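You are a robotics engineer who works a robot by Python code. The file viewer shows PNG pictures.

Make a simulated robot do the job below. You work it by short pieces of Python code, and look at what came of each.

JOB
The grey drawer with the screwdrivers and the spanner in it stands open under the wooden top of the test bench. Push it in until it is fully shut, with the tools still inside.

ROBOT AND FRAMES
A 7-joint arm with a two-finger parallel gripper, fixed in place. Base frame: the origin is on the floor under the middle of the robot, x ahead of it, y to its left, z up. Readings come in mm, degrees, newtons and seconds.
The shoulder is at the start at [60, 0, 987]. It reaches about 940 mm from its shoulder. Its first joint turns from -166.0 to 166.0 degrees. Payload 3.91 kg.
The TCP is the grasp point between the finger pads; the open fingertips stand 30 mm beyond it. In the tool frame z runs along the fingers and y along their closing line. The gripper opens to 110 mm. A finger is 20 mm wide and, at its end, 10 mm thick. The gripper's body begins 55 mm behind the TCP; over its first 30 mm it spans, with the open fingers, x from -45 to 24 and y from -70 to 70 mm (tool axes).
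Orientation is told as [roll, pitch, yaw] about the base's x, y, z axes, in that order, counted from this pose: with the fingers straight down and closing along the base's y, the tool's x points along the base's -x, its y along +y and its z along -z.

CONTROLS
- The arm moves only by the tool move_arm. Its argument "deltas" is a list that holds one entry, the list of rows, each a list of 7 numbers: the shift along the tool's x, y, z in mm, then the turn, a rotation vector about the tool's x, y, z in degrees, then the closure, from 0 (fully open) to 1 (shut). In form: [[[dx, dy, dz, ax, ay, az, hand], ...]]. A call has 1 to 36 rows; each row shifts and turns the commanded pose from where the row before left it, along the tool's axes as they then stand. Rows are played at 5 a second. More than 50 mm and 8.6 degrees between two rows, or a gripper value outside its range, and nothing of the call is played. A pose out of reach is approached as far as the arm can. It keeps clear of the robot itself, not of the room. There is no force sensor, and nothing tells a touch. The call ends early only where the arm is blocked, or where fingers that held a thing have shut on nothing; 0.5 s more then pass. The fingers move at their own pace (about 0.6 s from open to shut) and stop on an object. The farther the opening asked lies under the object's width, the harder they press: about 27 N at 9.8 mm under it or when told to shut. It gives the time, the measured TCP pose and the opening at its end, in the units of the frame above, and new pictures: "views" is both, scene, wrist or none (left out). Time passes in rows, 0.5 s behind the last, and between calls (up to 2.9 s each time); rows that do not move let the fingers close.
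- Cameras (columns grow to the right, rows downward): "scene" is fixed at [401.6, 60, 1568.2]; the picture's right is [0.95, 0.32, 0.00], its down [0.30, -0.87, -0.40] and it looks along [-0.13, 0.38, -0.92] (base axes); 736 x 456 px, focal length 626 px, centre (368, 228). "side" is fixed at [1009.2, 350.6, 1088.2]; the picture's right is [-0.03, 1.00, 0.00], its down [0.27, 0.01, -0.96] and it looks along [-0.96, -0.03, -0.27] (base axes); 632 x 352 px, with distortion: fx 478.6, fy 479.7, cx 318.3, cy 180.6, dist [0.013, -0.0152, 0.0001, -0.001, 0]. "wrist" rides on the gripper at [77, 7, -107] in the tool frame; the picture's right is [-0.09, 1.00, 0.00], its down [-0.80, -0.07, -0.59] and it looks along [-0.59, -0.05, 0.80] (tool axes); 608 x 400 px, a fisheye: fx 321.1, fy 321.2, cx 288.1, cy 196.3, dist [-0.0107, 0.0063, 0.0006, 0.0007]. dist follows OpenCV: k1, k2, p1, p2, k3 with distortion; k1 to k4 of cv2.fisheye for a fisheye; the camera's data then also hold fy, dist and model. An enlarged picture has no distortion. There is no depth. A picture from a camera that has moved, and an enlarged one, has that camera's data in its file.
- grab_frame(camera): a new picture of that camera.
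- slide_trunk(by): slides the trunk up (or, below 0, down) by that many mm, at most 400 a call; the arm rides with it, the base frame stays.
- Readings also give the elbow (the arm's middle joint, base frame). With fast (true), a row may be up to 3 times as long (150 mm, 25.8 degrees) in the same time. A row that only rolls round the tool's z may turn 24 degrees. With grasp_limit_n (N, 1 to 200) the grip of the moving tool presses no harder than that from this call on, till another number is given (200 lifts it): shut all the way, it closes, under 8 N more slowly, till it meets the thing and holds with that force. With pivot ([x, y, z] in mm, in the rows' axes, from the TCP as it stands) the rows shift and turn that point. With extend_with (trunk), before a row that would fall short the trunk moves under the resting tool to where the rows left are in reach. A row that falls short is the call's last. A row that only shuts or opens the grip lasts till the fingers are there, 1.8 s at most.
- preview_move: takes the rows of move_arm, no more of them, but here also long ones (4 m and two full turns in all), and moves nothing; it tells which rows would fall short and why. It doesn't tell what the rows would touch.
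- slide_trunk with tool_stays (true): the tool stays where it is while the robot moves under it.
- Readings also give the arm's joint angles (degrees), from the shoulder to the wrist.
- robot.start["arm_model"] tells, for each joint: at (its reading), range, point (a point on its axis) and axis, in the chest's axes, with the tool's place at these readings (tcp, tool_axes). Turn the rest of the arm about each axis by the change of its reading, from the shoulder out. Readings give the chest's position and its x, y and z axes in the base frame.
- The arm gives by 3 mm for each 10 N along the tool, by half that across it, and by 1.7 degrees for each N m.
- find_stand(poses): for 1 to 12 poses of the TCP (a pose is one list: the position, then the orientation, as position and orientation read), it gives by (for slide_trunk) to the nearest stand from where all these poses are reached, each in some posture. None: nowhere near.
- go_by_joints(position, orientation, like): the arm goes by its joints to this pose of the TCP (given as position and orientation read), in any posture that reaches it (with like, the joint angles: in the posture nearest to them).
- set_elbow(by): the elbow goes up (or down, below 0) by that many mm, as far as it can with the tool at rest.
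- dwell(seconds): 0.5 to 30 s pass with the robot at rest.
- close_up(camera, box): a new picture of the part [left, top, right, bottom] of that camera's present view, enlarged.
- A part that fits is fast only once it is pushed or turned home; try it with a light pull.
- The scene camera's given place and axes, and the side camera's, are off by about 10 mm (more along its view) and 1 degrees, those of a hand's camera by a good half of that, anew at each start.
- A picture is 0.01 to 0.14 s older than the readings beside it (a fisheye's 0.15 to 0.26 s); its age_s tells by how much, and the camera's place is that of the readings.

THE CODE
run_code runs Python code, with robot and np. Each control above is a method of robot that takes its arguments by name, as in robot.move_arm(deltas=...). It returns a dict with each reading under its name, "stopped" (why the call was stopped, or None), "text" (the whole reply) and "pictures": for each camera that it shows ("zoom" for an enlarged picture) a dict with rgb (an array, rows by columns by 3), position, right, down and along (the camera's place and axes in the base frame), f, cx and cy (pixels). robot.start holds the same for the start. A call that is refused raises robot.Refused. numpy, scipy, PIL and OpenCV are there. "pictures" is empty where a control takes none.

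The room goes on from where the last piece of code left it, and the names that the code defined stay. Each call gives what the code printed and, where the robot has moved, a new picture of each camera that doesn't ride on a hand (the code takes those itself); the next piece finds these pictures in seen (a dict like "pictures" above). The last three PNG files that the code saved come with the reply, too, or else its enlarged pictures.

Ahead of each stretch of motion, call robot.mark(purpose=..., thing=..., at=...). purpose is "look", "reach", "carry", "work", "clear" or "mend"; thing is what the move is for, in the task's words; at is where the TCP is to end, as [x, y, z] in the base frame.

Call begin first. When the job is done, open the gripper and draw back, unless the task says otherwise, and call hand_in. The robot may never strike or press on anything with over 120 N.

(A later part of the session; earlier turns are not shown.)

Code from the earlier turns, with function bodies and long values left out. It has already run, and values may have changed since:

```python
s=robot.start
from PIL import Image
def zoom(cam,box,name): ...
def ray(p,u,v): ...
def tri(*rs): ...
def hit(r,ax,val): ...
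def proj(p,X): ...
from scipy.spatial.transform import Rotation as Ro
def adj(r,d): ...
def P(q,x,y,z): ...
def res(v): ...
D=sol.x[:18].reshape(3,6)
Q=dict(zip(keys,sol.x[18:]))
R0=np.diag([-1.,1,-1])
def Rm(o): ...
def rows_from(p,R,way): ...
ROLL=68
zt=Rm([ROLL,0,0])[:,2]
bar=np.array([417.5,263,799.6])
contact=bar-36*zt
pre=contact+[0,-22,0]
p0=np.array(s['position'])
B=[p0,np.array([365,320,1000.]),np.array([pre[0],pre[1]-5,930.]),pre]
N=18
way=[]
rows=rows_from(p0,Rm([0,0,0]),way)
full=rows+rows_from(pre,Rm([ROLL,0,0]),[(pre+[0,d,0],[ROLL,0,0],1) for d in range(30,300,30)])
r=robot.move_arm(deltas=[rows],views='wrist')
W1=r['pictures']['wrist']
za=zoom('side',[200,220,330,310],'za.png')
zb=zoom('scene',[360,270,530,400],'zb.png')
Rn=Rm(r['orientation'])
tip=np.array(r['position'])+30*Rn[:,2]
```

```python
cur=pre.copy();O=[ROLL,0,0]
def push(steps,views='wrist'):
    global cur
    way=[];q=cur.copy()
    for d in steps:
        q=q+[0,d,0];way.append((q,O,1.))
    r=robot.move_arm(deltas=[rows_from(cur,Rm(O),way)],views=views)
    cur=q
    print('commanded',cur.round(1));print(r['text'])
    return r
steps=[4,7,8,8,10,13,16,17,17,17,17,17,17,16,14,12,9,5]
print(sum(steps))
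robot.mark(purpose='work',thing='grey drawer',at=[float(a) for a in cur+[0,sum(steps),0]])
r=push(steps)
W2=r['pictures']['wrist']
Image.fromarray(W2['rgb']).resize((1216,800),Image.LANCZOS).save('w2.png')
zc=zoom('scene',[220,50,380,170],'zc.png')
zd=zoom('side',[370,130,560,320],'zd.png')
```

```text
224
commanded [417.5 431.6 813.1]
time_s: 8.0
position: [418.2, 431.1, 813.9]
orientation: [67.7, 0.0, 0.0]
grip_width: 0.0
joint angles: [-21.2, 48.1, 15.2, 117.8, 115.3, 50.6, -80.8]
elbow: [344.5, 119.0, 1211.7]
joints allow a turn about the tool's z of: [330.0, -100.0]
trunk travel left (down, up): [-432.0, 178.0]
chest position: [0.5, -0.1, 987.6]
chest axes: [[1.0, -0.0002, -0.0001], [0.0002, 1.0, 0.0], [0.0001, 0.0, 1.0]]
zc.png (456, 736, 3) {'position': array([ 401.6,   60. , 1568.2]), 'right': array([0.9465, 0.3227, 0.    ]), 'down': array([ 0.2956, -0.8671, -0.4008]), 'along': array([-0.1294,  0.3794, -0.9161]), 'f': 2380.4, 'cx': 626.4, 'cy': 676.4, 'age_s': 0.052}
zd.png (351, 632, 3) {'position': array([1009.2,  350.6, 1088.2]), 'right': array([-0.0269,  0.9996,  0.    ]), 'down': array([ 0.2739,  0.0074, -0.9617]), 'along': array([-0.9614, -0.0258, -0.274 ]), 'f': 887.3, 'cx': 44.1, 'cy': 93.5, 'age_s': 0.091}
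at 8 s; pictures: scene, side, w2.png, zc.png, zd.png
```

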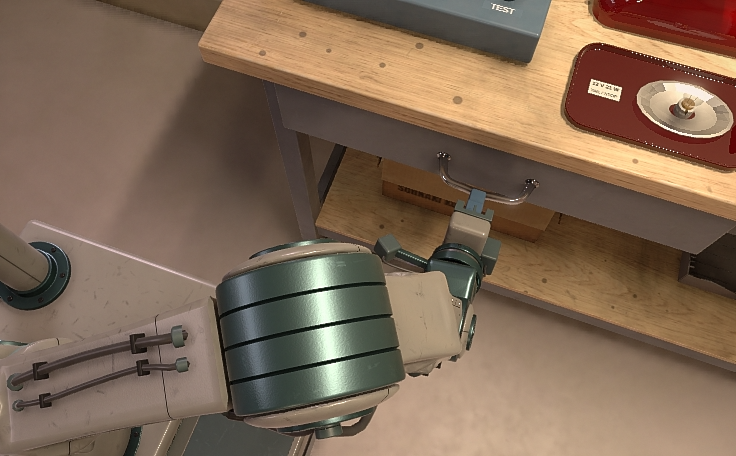

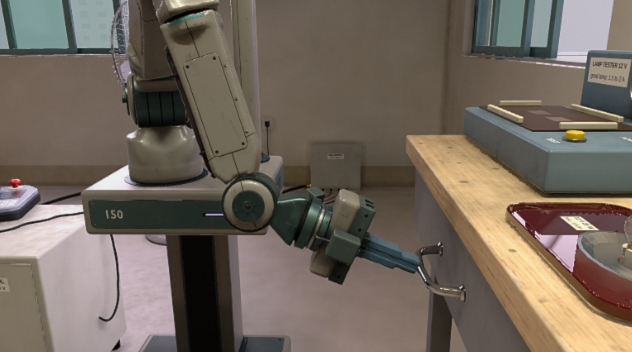

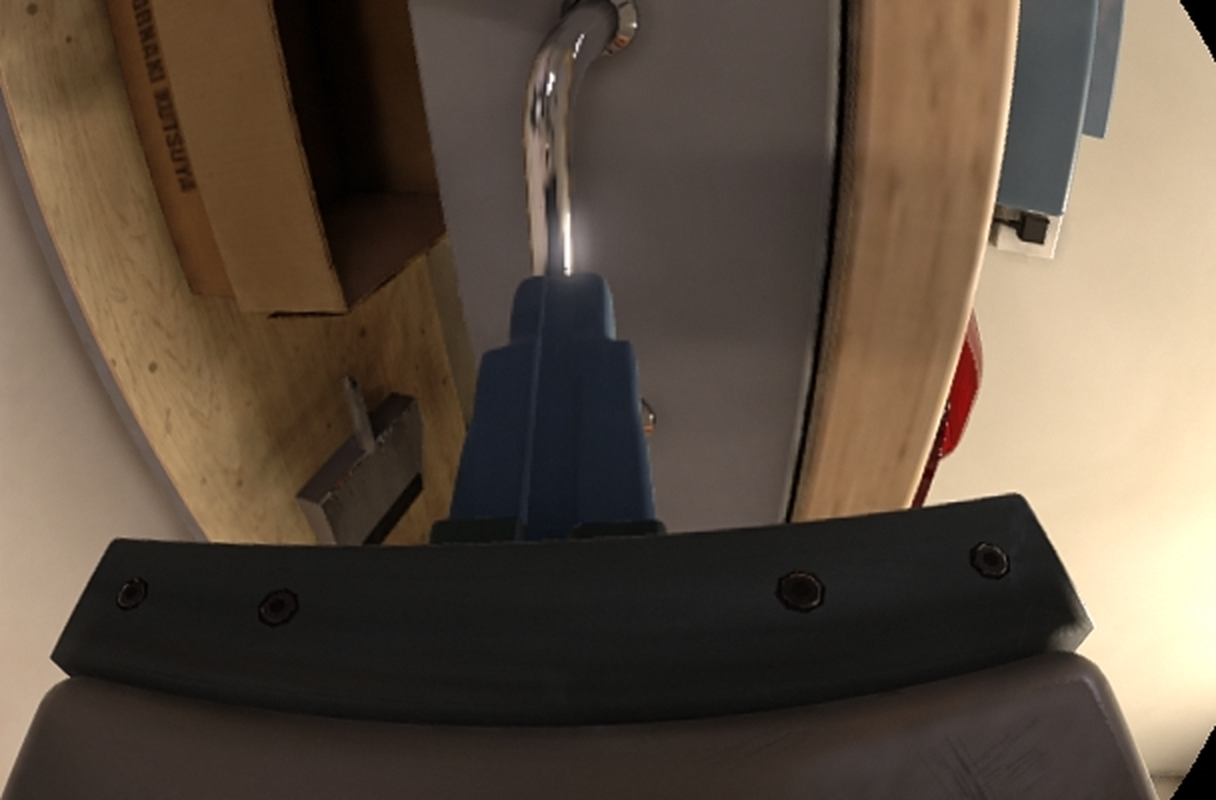

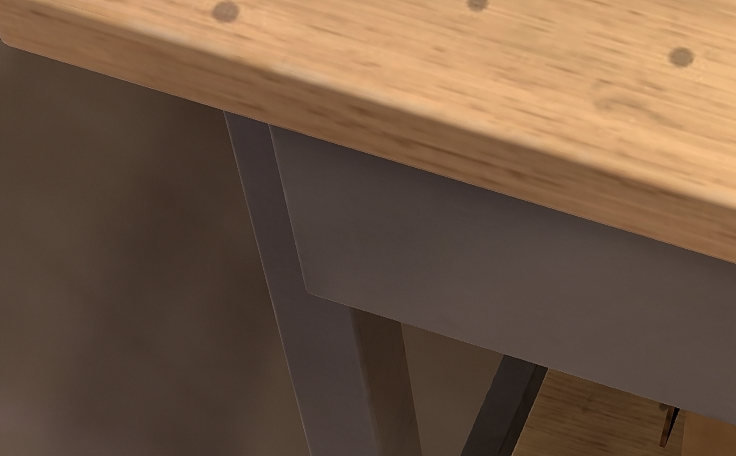

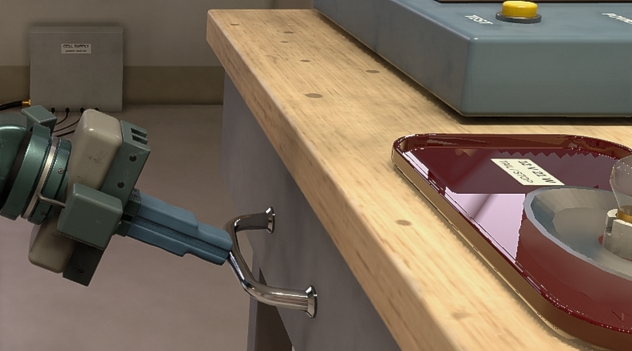

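```python
def zoomg(cam,box,name,g=0.55):
    p=zoom(cam,box,name)
    Image.fromarray((255*(p['rgb']/255.)**g).astype(np.uint8)).resize((p['rgb'].shape[1]*2,p['rgb'].shape[0]*2),Image.LANCZOS).save(name);return p
ze=zoomg('side',[400,270,480,352],'ze.png')
zf=zoomg('side',[395,150,465,240],'zf.png')
zg=zoomg('scene',[250,100,370,260],'zg.png')
print('front BL',hit(adj(ray(zc,306,293),D[0]),2,Q['zb']))
print('leg',tri(adj(ray(zc,310,455),D[0]),adj(ray(zd,249,340),D[1])))
```

```text
ze.png (351, 632, 3) {'position': array([1009.2,  350.6, 1088.2]), 'right': array([-0.0269,  0.9996,  0.    ]), 'down': array([ 0.2739,  0.0074, -0.9617]), 'along': array([-0.9614, -0.0258, -0.274 ]), 'f': 2057.1, 'cx': -207.0, 'cy': -383.1, 'age_s': 0.091}
zf.png (351, 632, 3) {'position': array([1009.2,  350.6, 1088.2]), 'right': array([-0.0269,  0.9996,  0.    ]), 'down': array([ 0.2739,  0.0074, -0.9617]), 'along': array([-0.9614, -0.0258, -0.274 ]), 'f': 1870.5, 'cx': -120.5, 'cy': 119.3, 'age_s': 0.091}
zg.png (456, 736, 3) {'position': array([ 401.6,   60. , 1568.2]), 'right': array([0.9465, 0.3227, 0.    ]), 'down': array([ 0.2956, -0.8671, -0.4008]), 'along': array([-0.1294,  0.3794, -0.9161]), 'f': 1785.3, 'cx': 533.3, 'cy': 364.8, 'age_s': 0.052}
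front BL [103.1 504.8 740.8]
leg (array([ 57.1, 551. , 508.6]), [6.8, 6.8])
at 8 s; pictures: ze.png, zf.png, zg.png
```

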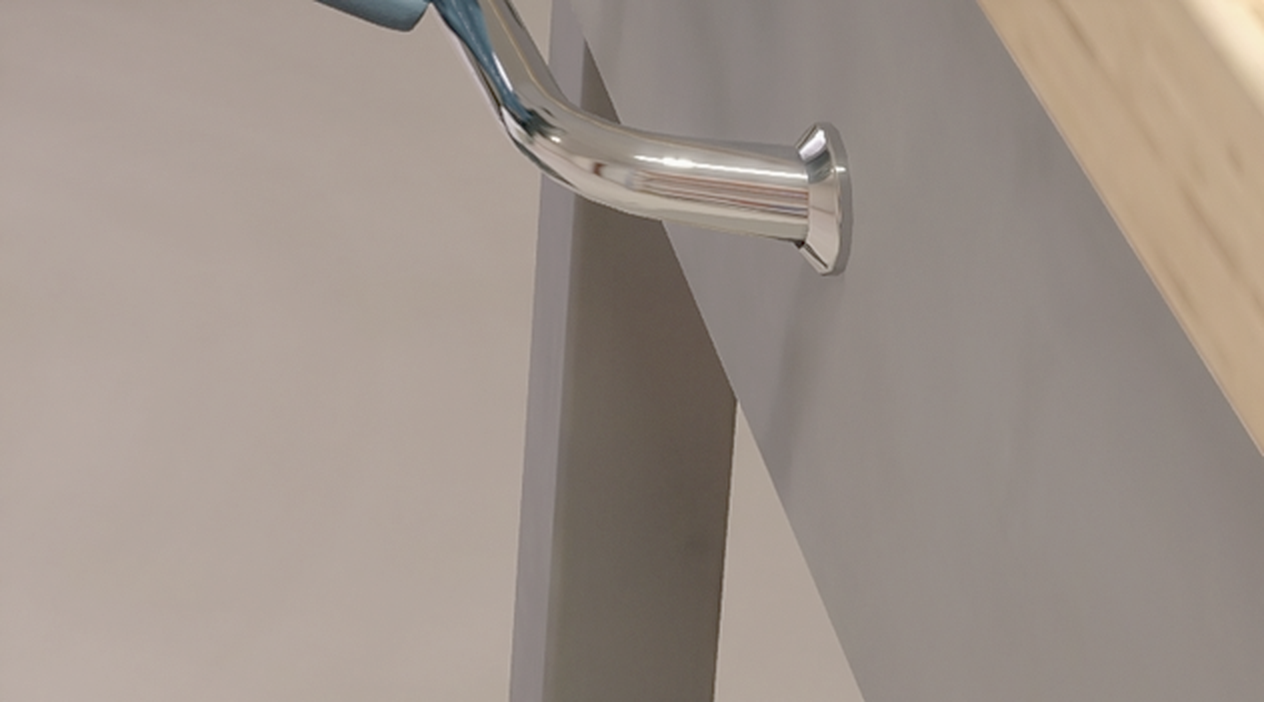

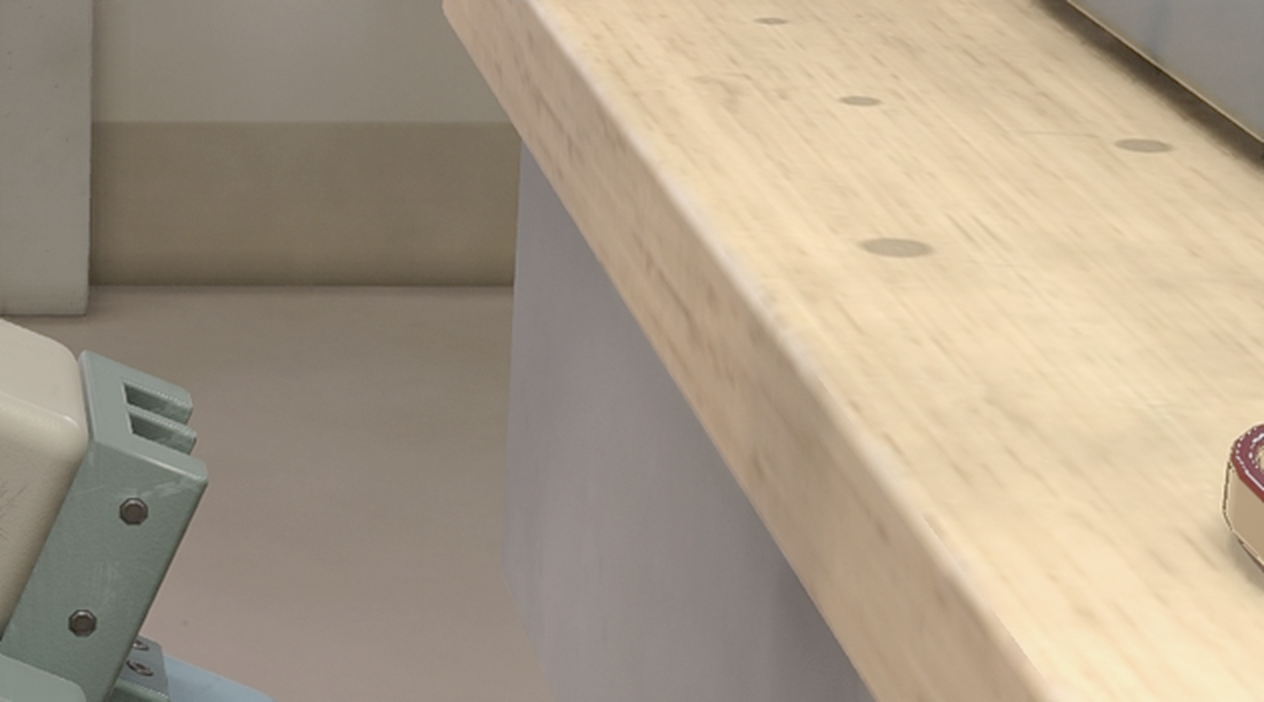

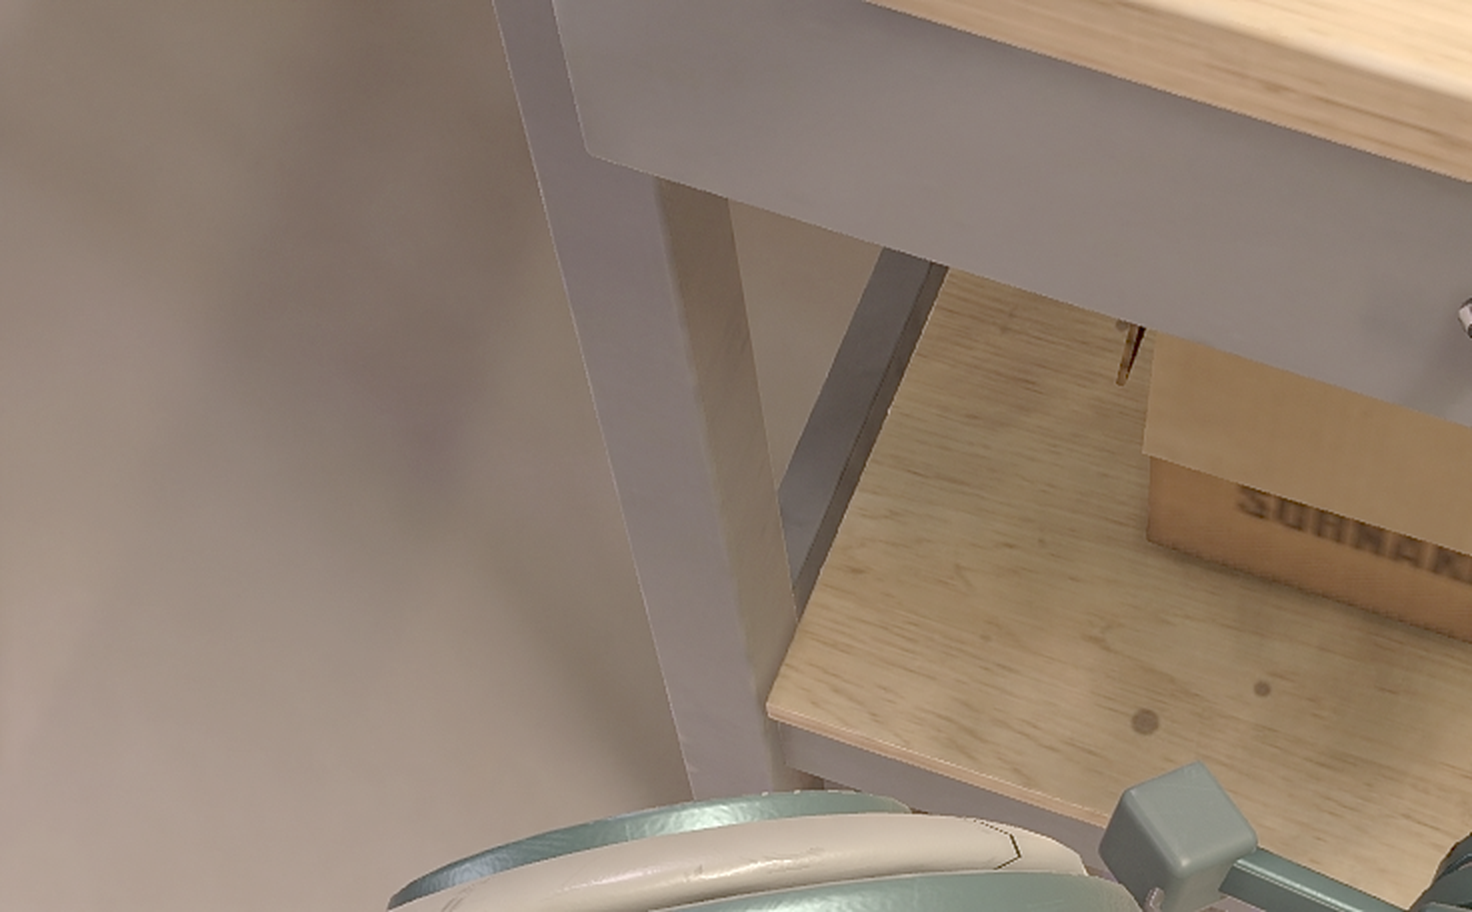

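```python
def plan(r1,r2):
    t=np.linalg.solve(np.c_[r1[1][:2],-r2[1][:2]],r2[0][:2]-r1[0][:2]);return (r1[0][:2]+t[0]*r1[1][:2]).round(1)
for nm,a,b in [('outer front',(618,500),(522,520)),('inner front',(720,500),(555,520)),('inner back',(763,400),(726,520))]:
    print(nm,plan(adj(ray(zg,a[0]/2,a[1]/2),D[0]),adj(ray(ze,b[0]/2,b[1]/2),D[1])))
print('front left edge',plan(adj(ray(zg,570/2,75/2),D[0]),adj(ray(zf,508/2,450/2),D[1])))
print('front bottom edge',hit(adj(ray(ze,865/2,702/2),D[1]),2,Q['zb']))
print('foot',hit(adj(ray(ze,833/2,198/2),D[1]),0,482))
```

```text
outer front [ 48.7 557.5]
inner front [ 92.4 556.2]
inner back [ 92.5 598.5]
front left edge [103.5 505.3]
front bottom edge [515.2 503.  740.8]
foot [482.  503.  798.3]
at 8 s; pictures: none, as the robot has not moved
```

```python
zh=zoomg('wrist',[340,0,480,270],'zh.png',0.45)
zi=zoomg('scene',[640,180,736,290],'zi.png')
print(W2['position'])
```

```text
zh.png (608, 608, 3) {'position': array([341.2, 334.8, 860.5]), 'right': array([0.0878, 0.3774, 0.9218]), 'down': array([ 0.8001, -0.578 ,  0.1604]), 'along': array([ 0.5934,  0.7235, -0.3527]), 'f': 555.0, 'cx': 33.4, 'cy': 459.0, 'age_s': 0.199}
zi.png (456, 736, 3) {'position': array([ 401.6,   60. , 1568.2]), 'right': array([0.9465, 0.3227, 0.    ]), 'down': array([ 0.2956, -0.8671, -0.4008]), 'along': array([-0.1294,  0.3794, -0.9161]), 'f': 2596.8, 'cx': -789.5, 'cy': 199.0, 'age_s': 0.052}
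[341.2 334.8 860.5]
at 8 s; pictures: zh.png, zi.png
```

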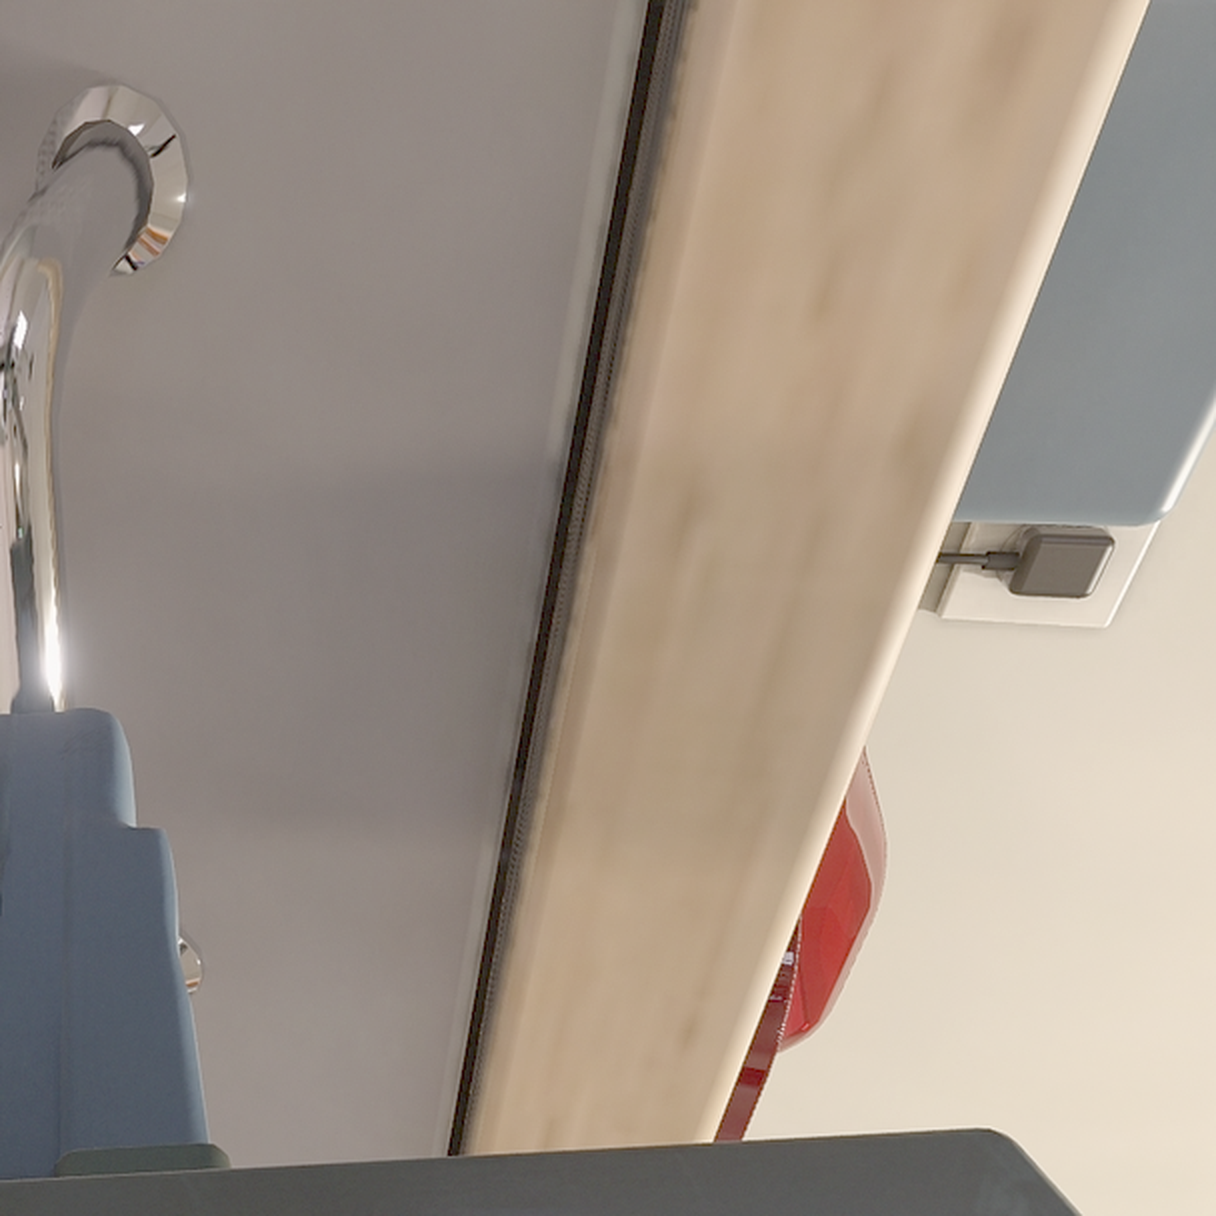

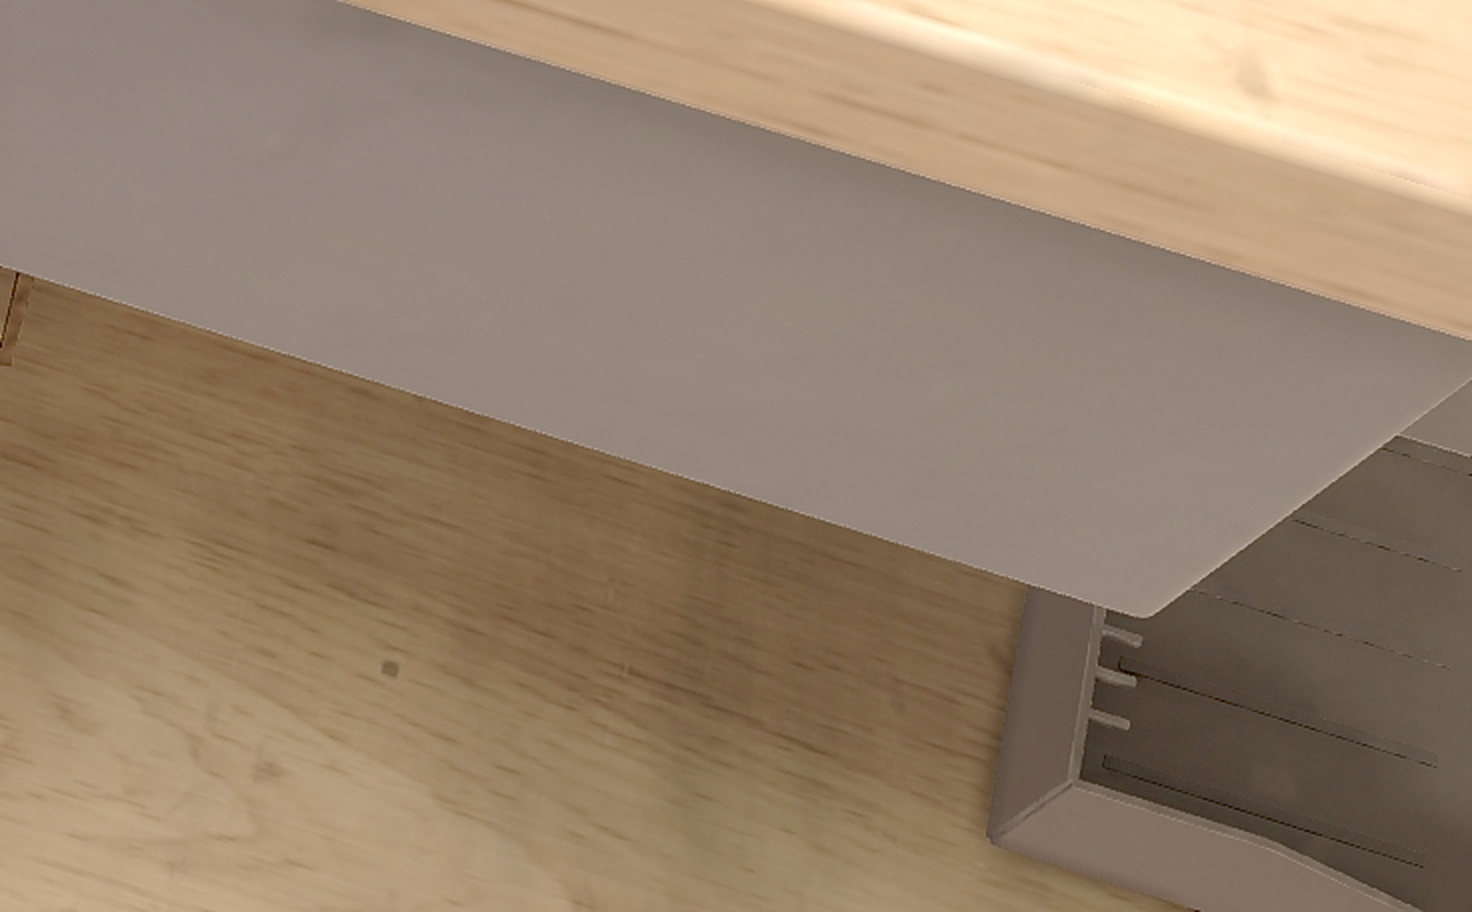

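```python
print('neighbour',hit(adj(ray(zi,1400/2,435/2),D[0]),2,Q['zb']),hit(adj(ray(zi,1470/2,456/2),D[0]),2,Q['zb']))
print('ours BR',hit(adj(ray(zi,1148/2,619/2),D[0]),2,Q['zb']))
```

```text
neighbour [772.2 551.2 740.8] [784.1 551.2 740.8]
ours BR [735.6 502.3 740.8]
at 8 s; pictures: none, as the robot has not moved
```

```python
steps=[4,8,10,9,7,5,4,3,3,2]
robot.mark(purpose='work',thing='grey drawer',at=[float(a) for a in cur+[0,sum(steps),0]])
r=push(steps)
W3=r['pictures']['wrist']
zj=zoomg('scene',[640,180,736,290],'zj.png')
zk=zoomg('scene',[230,60,350,140],'zk.png')
zl=zoomg('side',[370,170,530,340],'zl.png')
```

```text
commanded [417.5 486.6 813.1]
time_s: 10.2
position: [416.4, 480.6, 814.0]
orientation: [67.6, 0.1, 0.0]
grip_width: 0.0
joint angles: [-25.6, 50.3, 16.8, 111.9, 118.2, 46.6, -79.0]
elbow: [339.8, 144.8, 1200.3]
joints allow a turn about the tool's z of: [330.0, -150.0]
trunk travel left (down, up): [-432.0, 178.0]
chest position: [0.1, -1.1, 986.7]
chest axes: [[1.0, -0.0009, 0.0004], [0.0009, 1.0, 0.001], [-0.0004, -0.001, 1.0]]
zj.png (456, 736, 3) {'position': array([ 401.6,   60. , 1568.2]), 'right': array([0.9465, 0.3227, 0.    ]), 'down': array([ 0.2956, -0.8671, -0.4008]), 'along': array([-0.1294,  0.3794, -0.9161]), 'f': 2596.8, 'cx': -789.5, 'cy': 199.0, 'age_s': 0.051}
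zk.png (456, 736, 3) {'position': array([ 401.6,   60. , 1568.2]), 'right': array([0.9465, 0.3227, 0.    ]), 'down': array([ 0.2956, -0.8671, -0.4008]), 'along': array([-0.1294,  0.3794, -0.9161]), 'f': 3570.6, 'cx': 812.6, 'cy': 957.6, 'age_s': 0.051}
zl.png (351, 632, 3) {'position': array([1009.2,  350.6, 1088.2]), 'right': array([-0.0269,  0.9996,  0.    ]), 'down': array([ 0.2739,  0.0074, -0.9617]), 'along': array([-0.9614, -0.0258, -0.274 ]), 'f': 992.0, 'cx': 43.1, 'cy': 21.8, 'age_s': 0.09}
at 10 s; pictures: scene, side, zj.png, zk.png, zl.png
```

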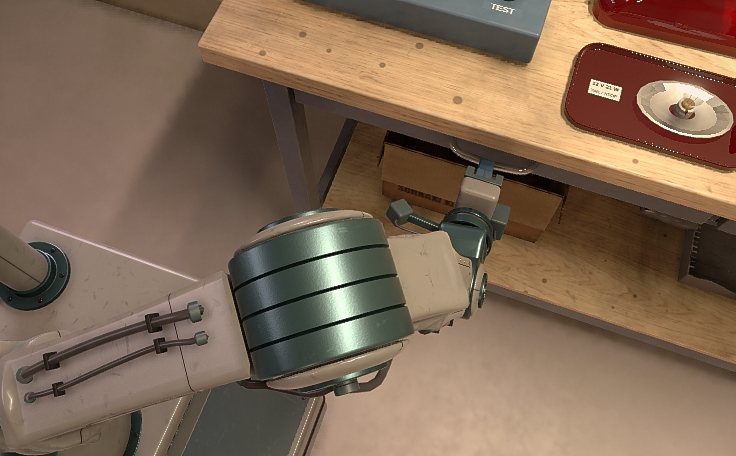

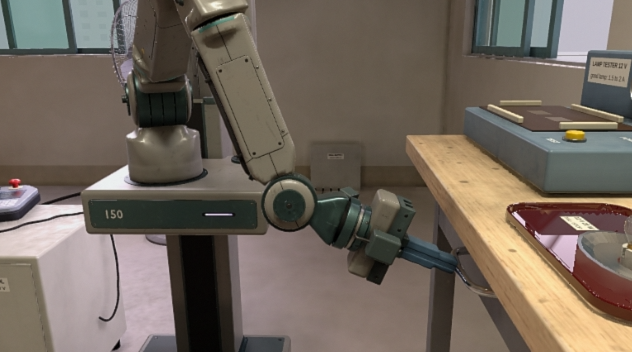

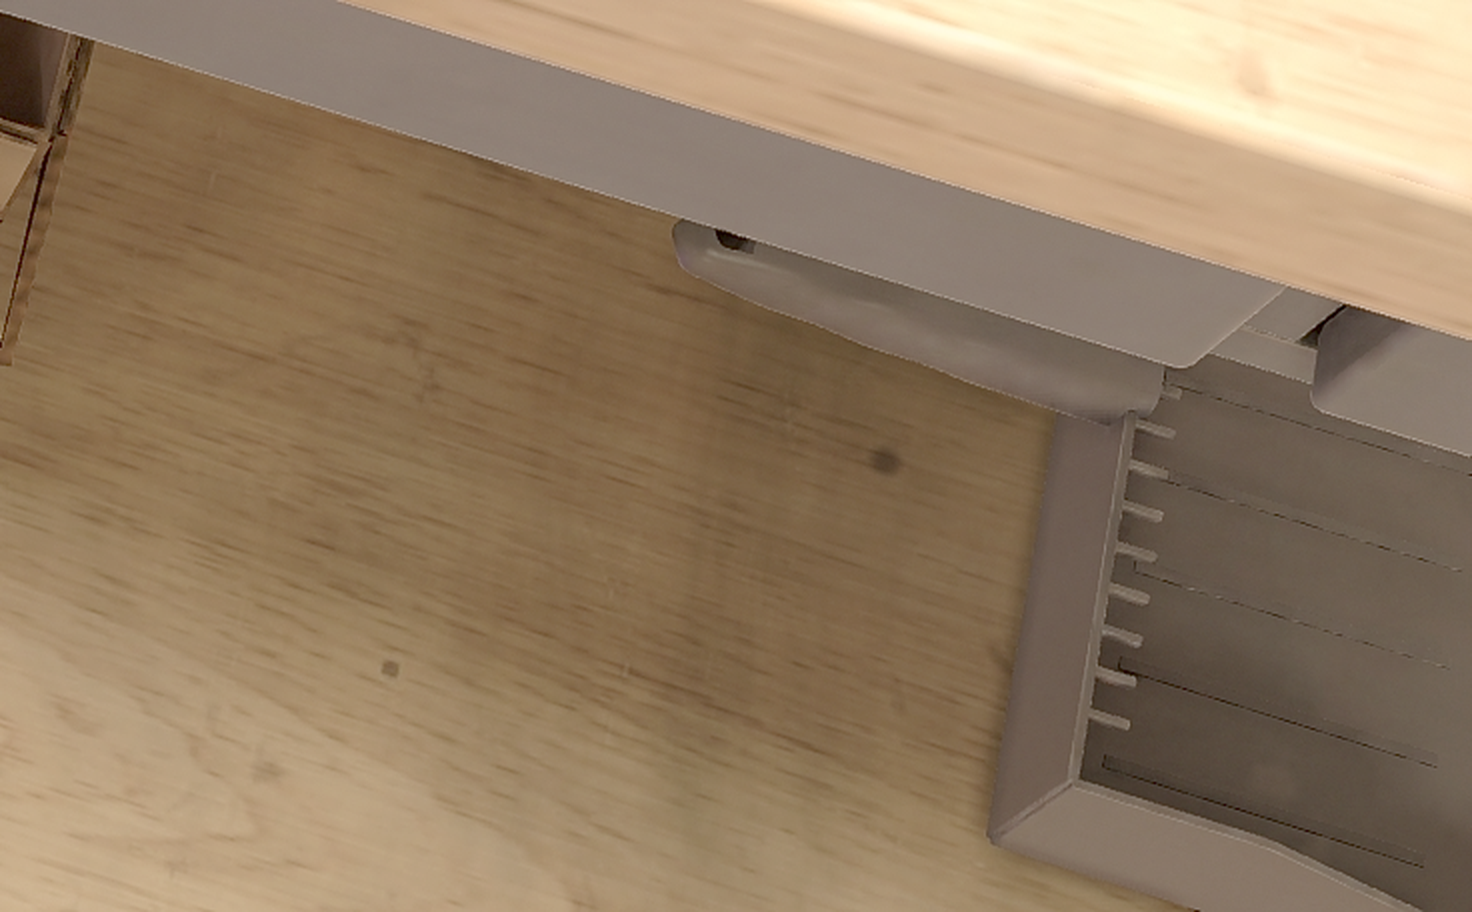

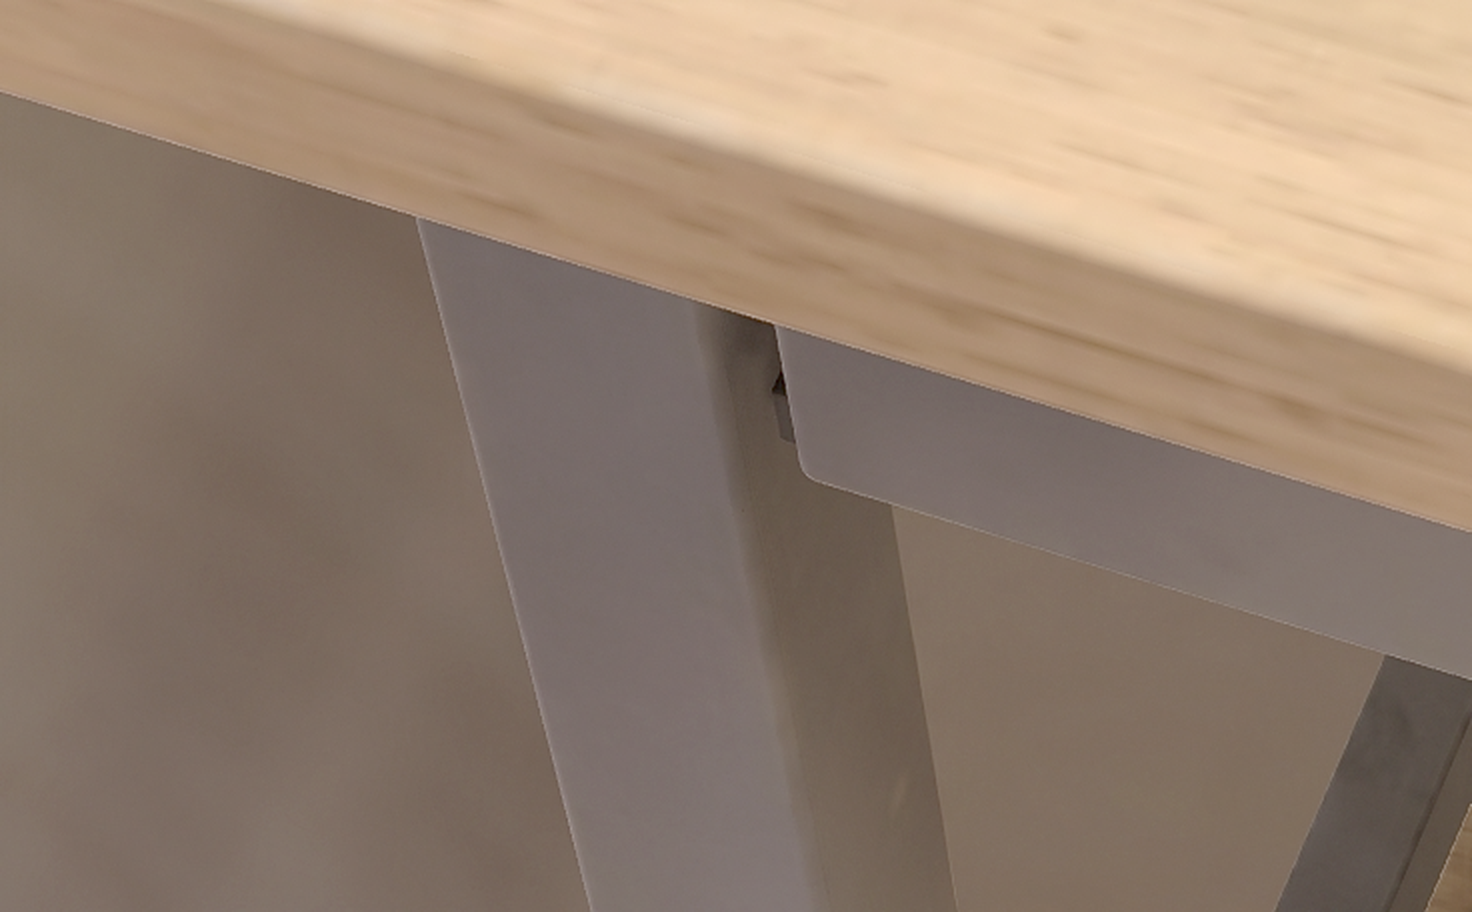

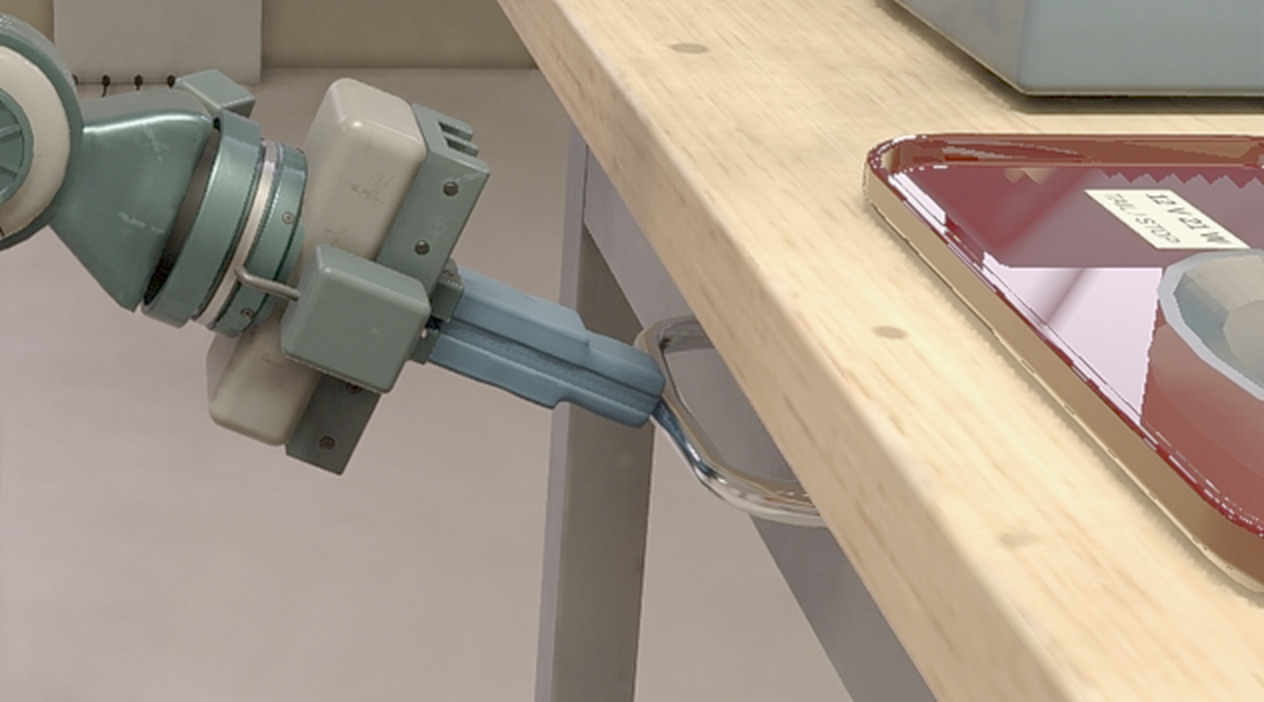

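```python
print('ours right',[hit(adj(ray(zj,u/2,v/2),D[0]),2,Q['zb']) for u,v in((0,13),(680,218),(1170,366))])
print('neighbour',[hit(adj(ray(zj,u/2,v/2),D[0]),2,Q['zb']) for u,v in((1330,414),(1470,456))])
print('ours left',hit(adj(ray(zk,803/2,477/2),D[0]),2,Q['zb']))
# way back: straight off the handle, then a little upward, opening on the way
way=[];N=8
for i in range(1,N+1):
    t=i/N;u=t*t*(3-2*t)
    way.append((cur+[0,-140*u,50*u*u],O,float(np.clip(1-(i-3)/4,0,1))))
rows=rows_from(cur,Rm(O),way)
print([(q.round(0).tolist(),h) for q,o,h in way])
print(robot.preview_move(deltas=[rows])['text'])
```

```text
ours right [array([525.3, 552. , 740.8]), array([647.4, 551.6, 740.8]), array([732.8, 551.2, 740.8])]
neighbour [array([760.3, 551.2, 740.8]), array([784.1, 551.2, 740.8])]
ours left [103.6 554.3 740.8]
[([418.0, 481.0, 813.0], 1.0), ([418.0, 465.0, 814.0], 1.0), ([418.0, 442.0, 818.0], 1.0), ([418.0, 417.0, 826.0], 0.75), ([418.0, 391.0, 836.0], 0.5), ([418.0, 368.0, 849.0], 0.25), ([418.0, 353.0, 859.0], 0.0), ([418.0, 347.0, 863.0], 0.0)]
every row is in reach
at 10 s; pictures: scene, side
```

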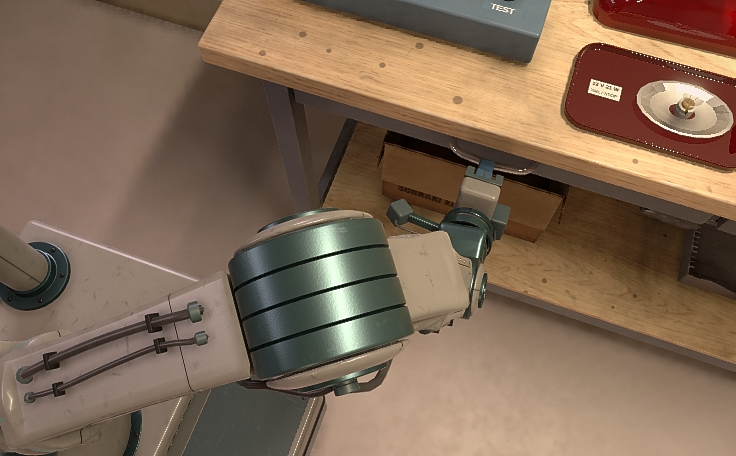

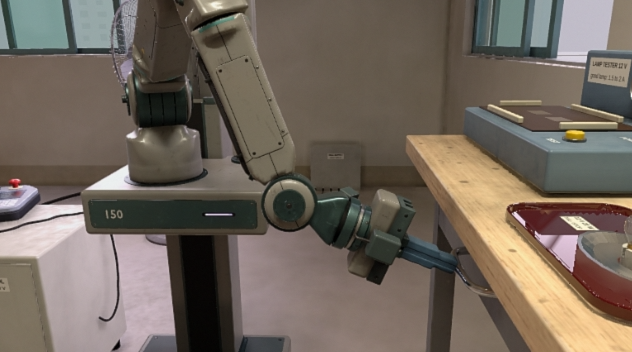

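```python
robot.mark(purpose='clear',thing='grey drawer',at=[float(a) for a in way[-1][0]])
r=robot.move_arm(deltas=[rows],views='wrist');cur=way[-1][0]
print(r['text'])
Image.fromarray(r['pictures']['wrist']['rgb']).resize((1216,800),Image.LANCZOS).save('w4.png')
zm=zoomg('scene',[640,180,736,290],'zm.png')
zn=zoomg('scene',[230,60,350,140],'zn.png')
```

```text
time_s: 12.2
position: [419.1, 344.4, 861.5]
orientation: [67.8, -0.2, -0.1]
grip_width: 110.1
joint angles: [-12.8, 38.0, 12.2, 127.3, 105.2, 55.7, -76.4]
elbow: [315.5, 67.1, 1264.8]
joints allow a turn about the tool's z of: [250.0, -100.0]
trunk travel left (down, up): [-432.0, 178.0]
chest position: [-0.1, -0.3, 987.1]
chest axes: [[1.0, -0.0001, -0.0001], [0.0001, 1.0, -0.0001], [0.0001, 0.0001, 1.0]]
zm.png (456, 736, 3) {'position': array([ 401.6,   60. , 1568.2]), 'right': array([0.9465, 0.3227, 0.    ]), 'down': array([ 0.2956, -0.8671, -0.4008]), 'along': array([-0.1294,  0.3794, -0.9161]), 'f': 2596.8, 'cx': -789.5, 'cy': 199.0, 'age_s': 0.049}
zn.png (456, 736, 3) {'position': array([ 401.6,   60. , 1568.2]), 'right': array([0.9465, 0.3227, 0.    ]), 'down': array([ 0.2956, -0.8671, -0.4008]), 'along': array([-0.1294,  0.3794, -0.9161]), 'f': 3570.6, 'cx': 812.6, 'cy': 957.6, 'age_s': 0.049}
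at 12 s; pictures: scene, side, w4.png, zm.png, zn.png
```

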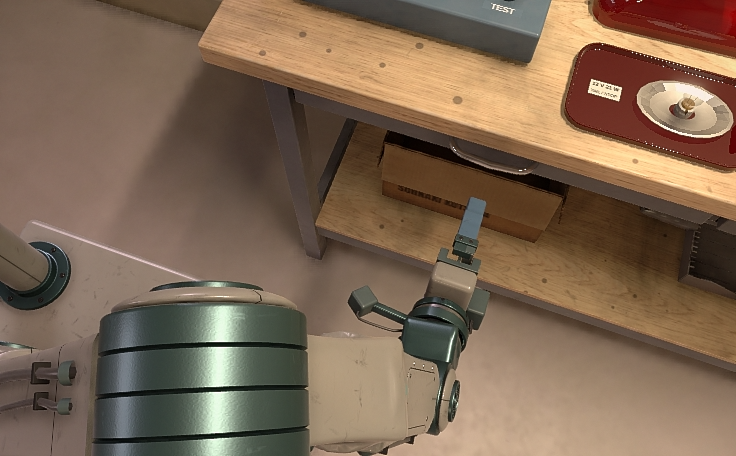

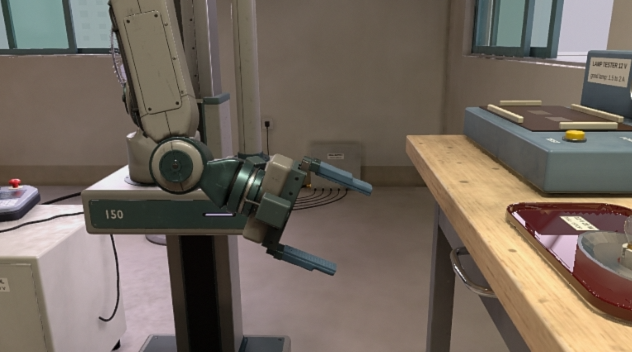

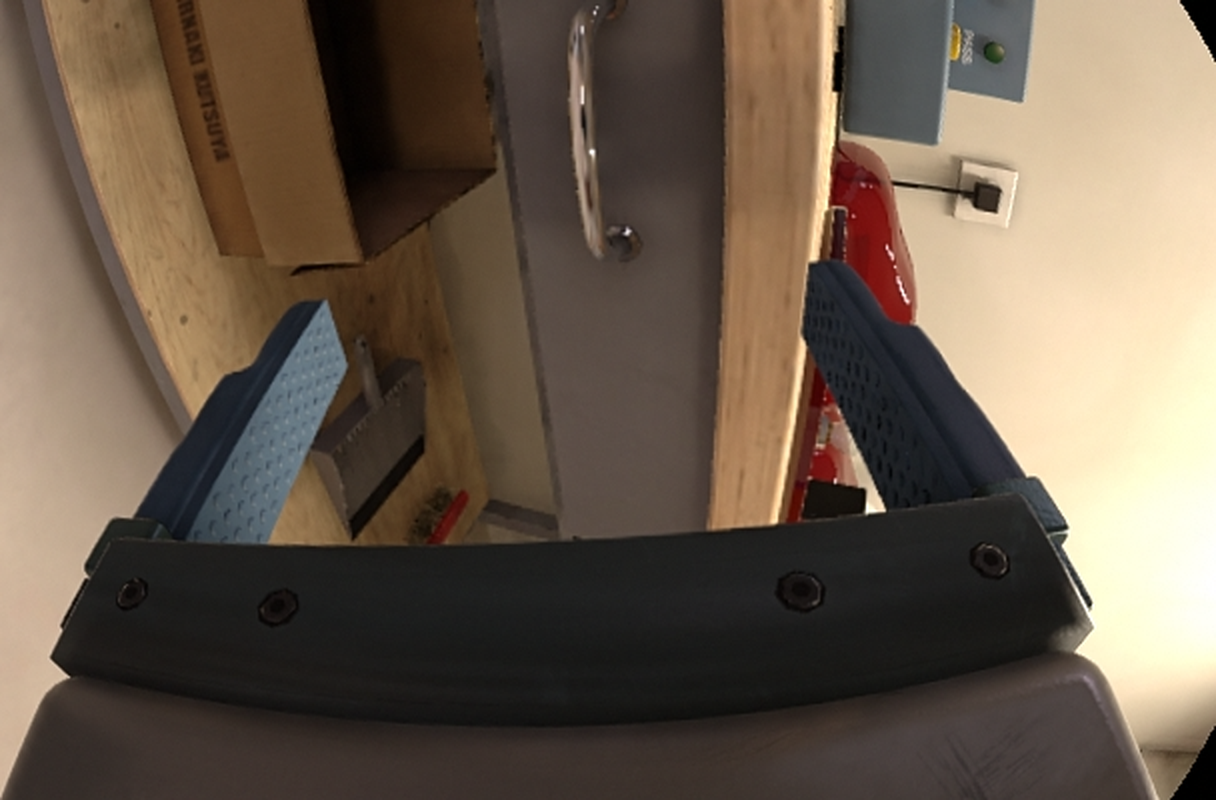

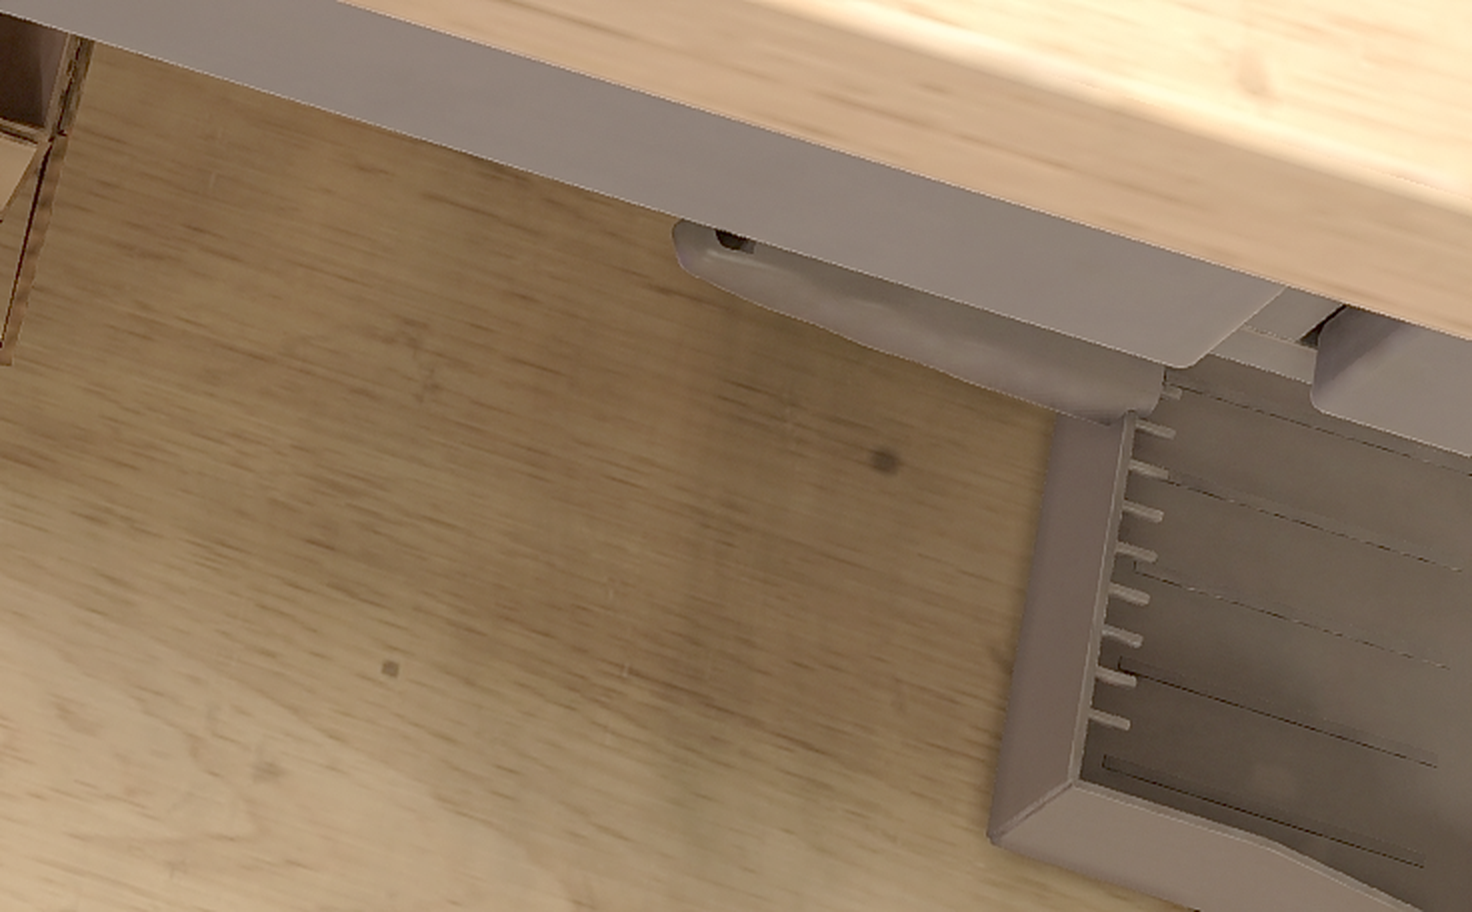

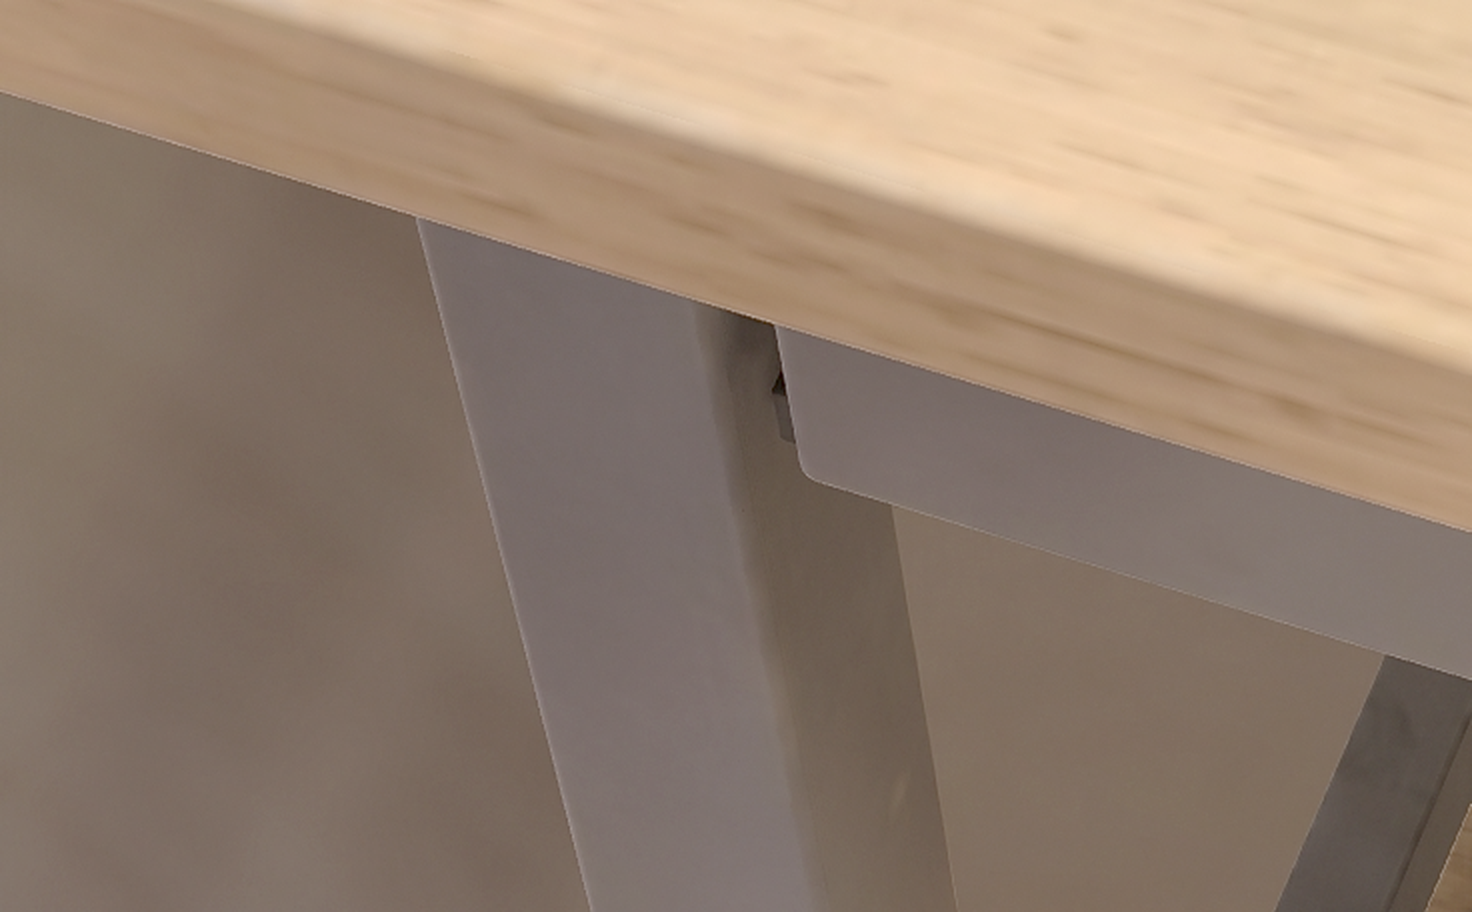

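Request:
hand_in()

```text
Handed in.
```

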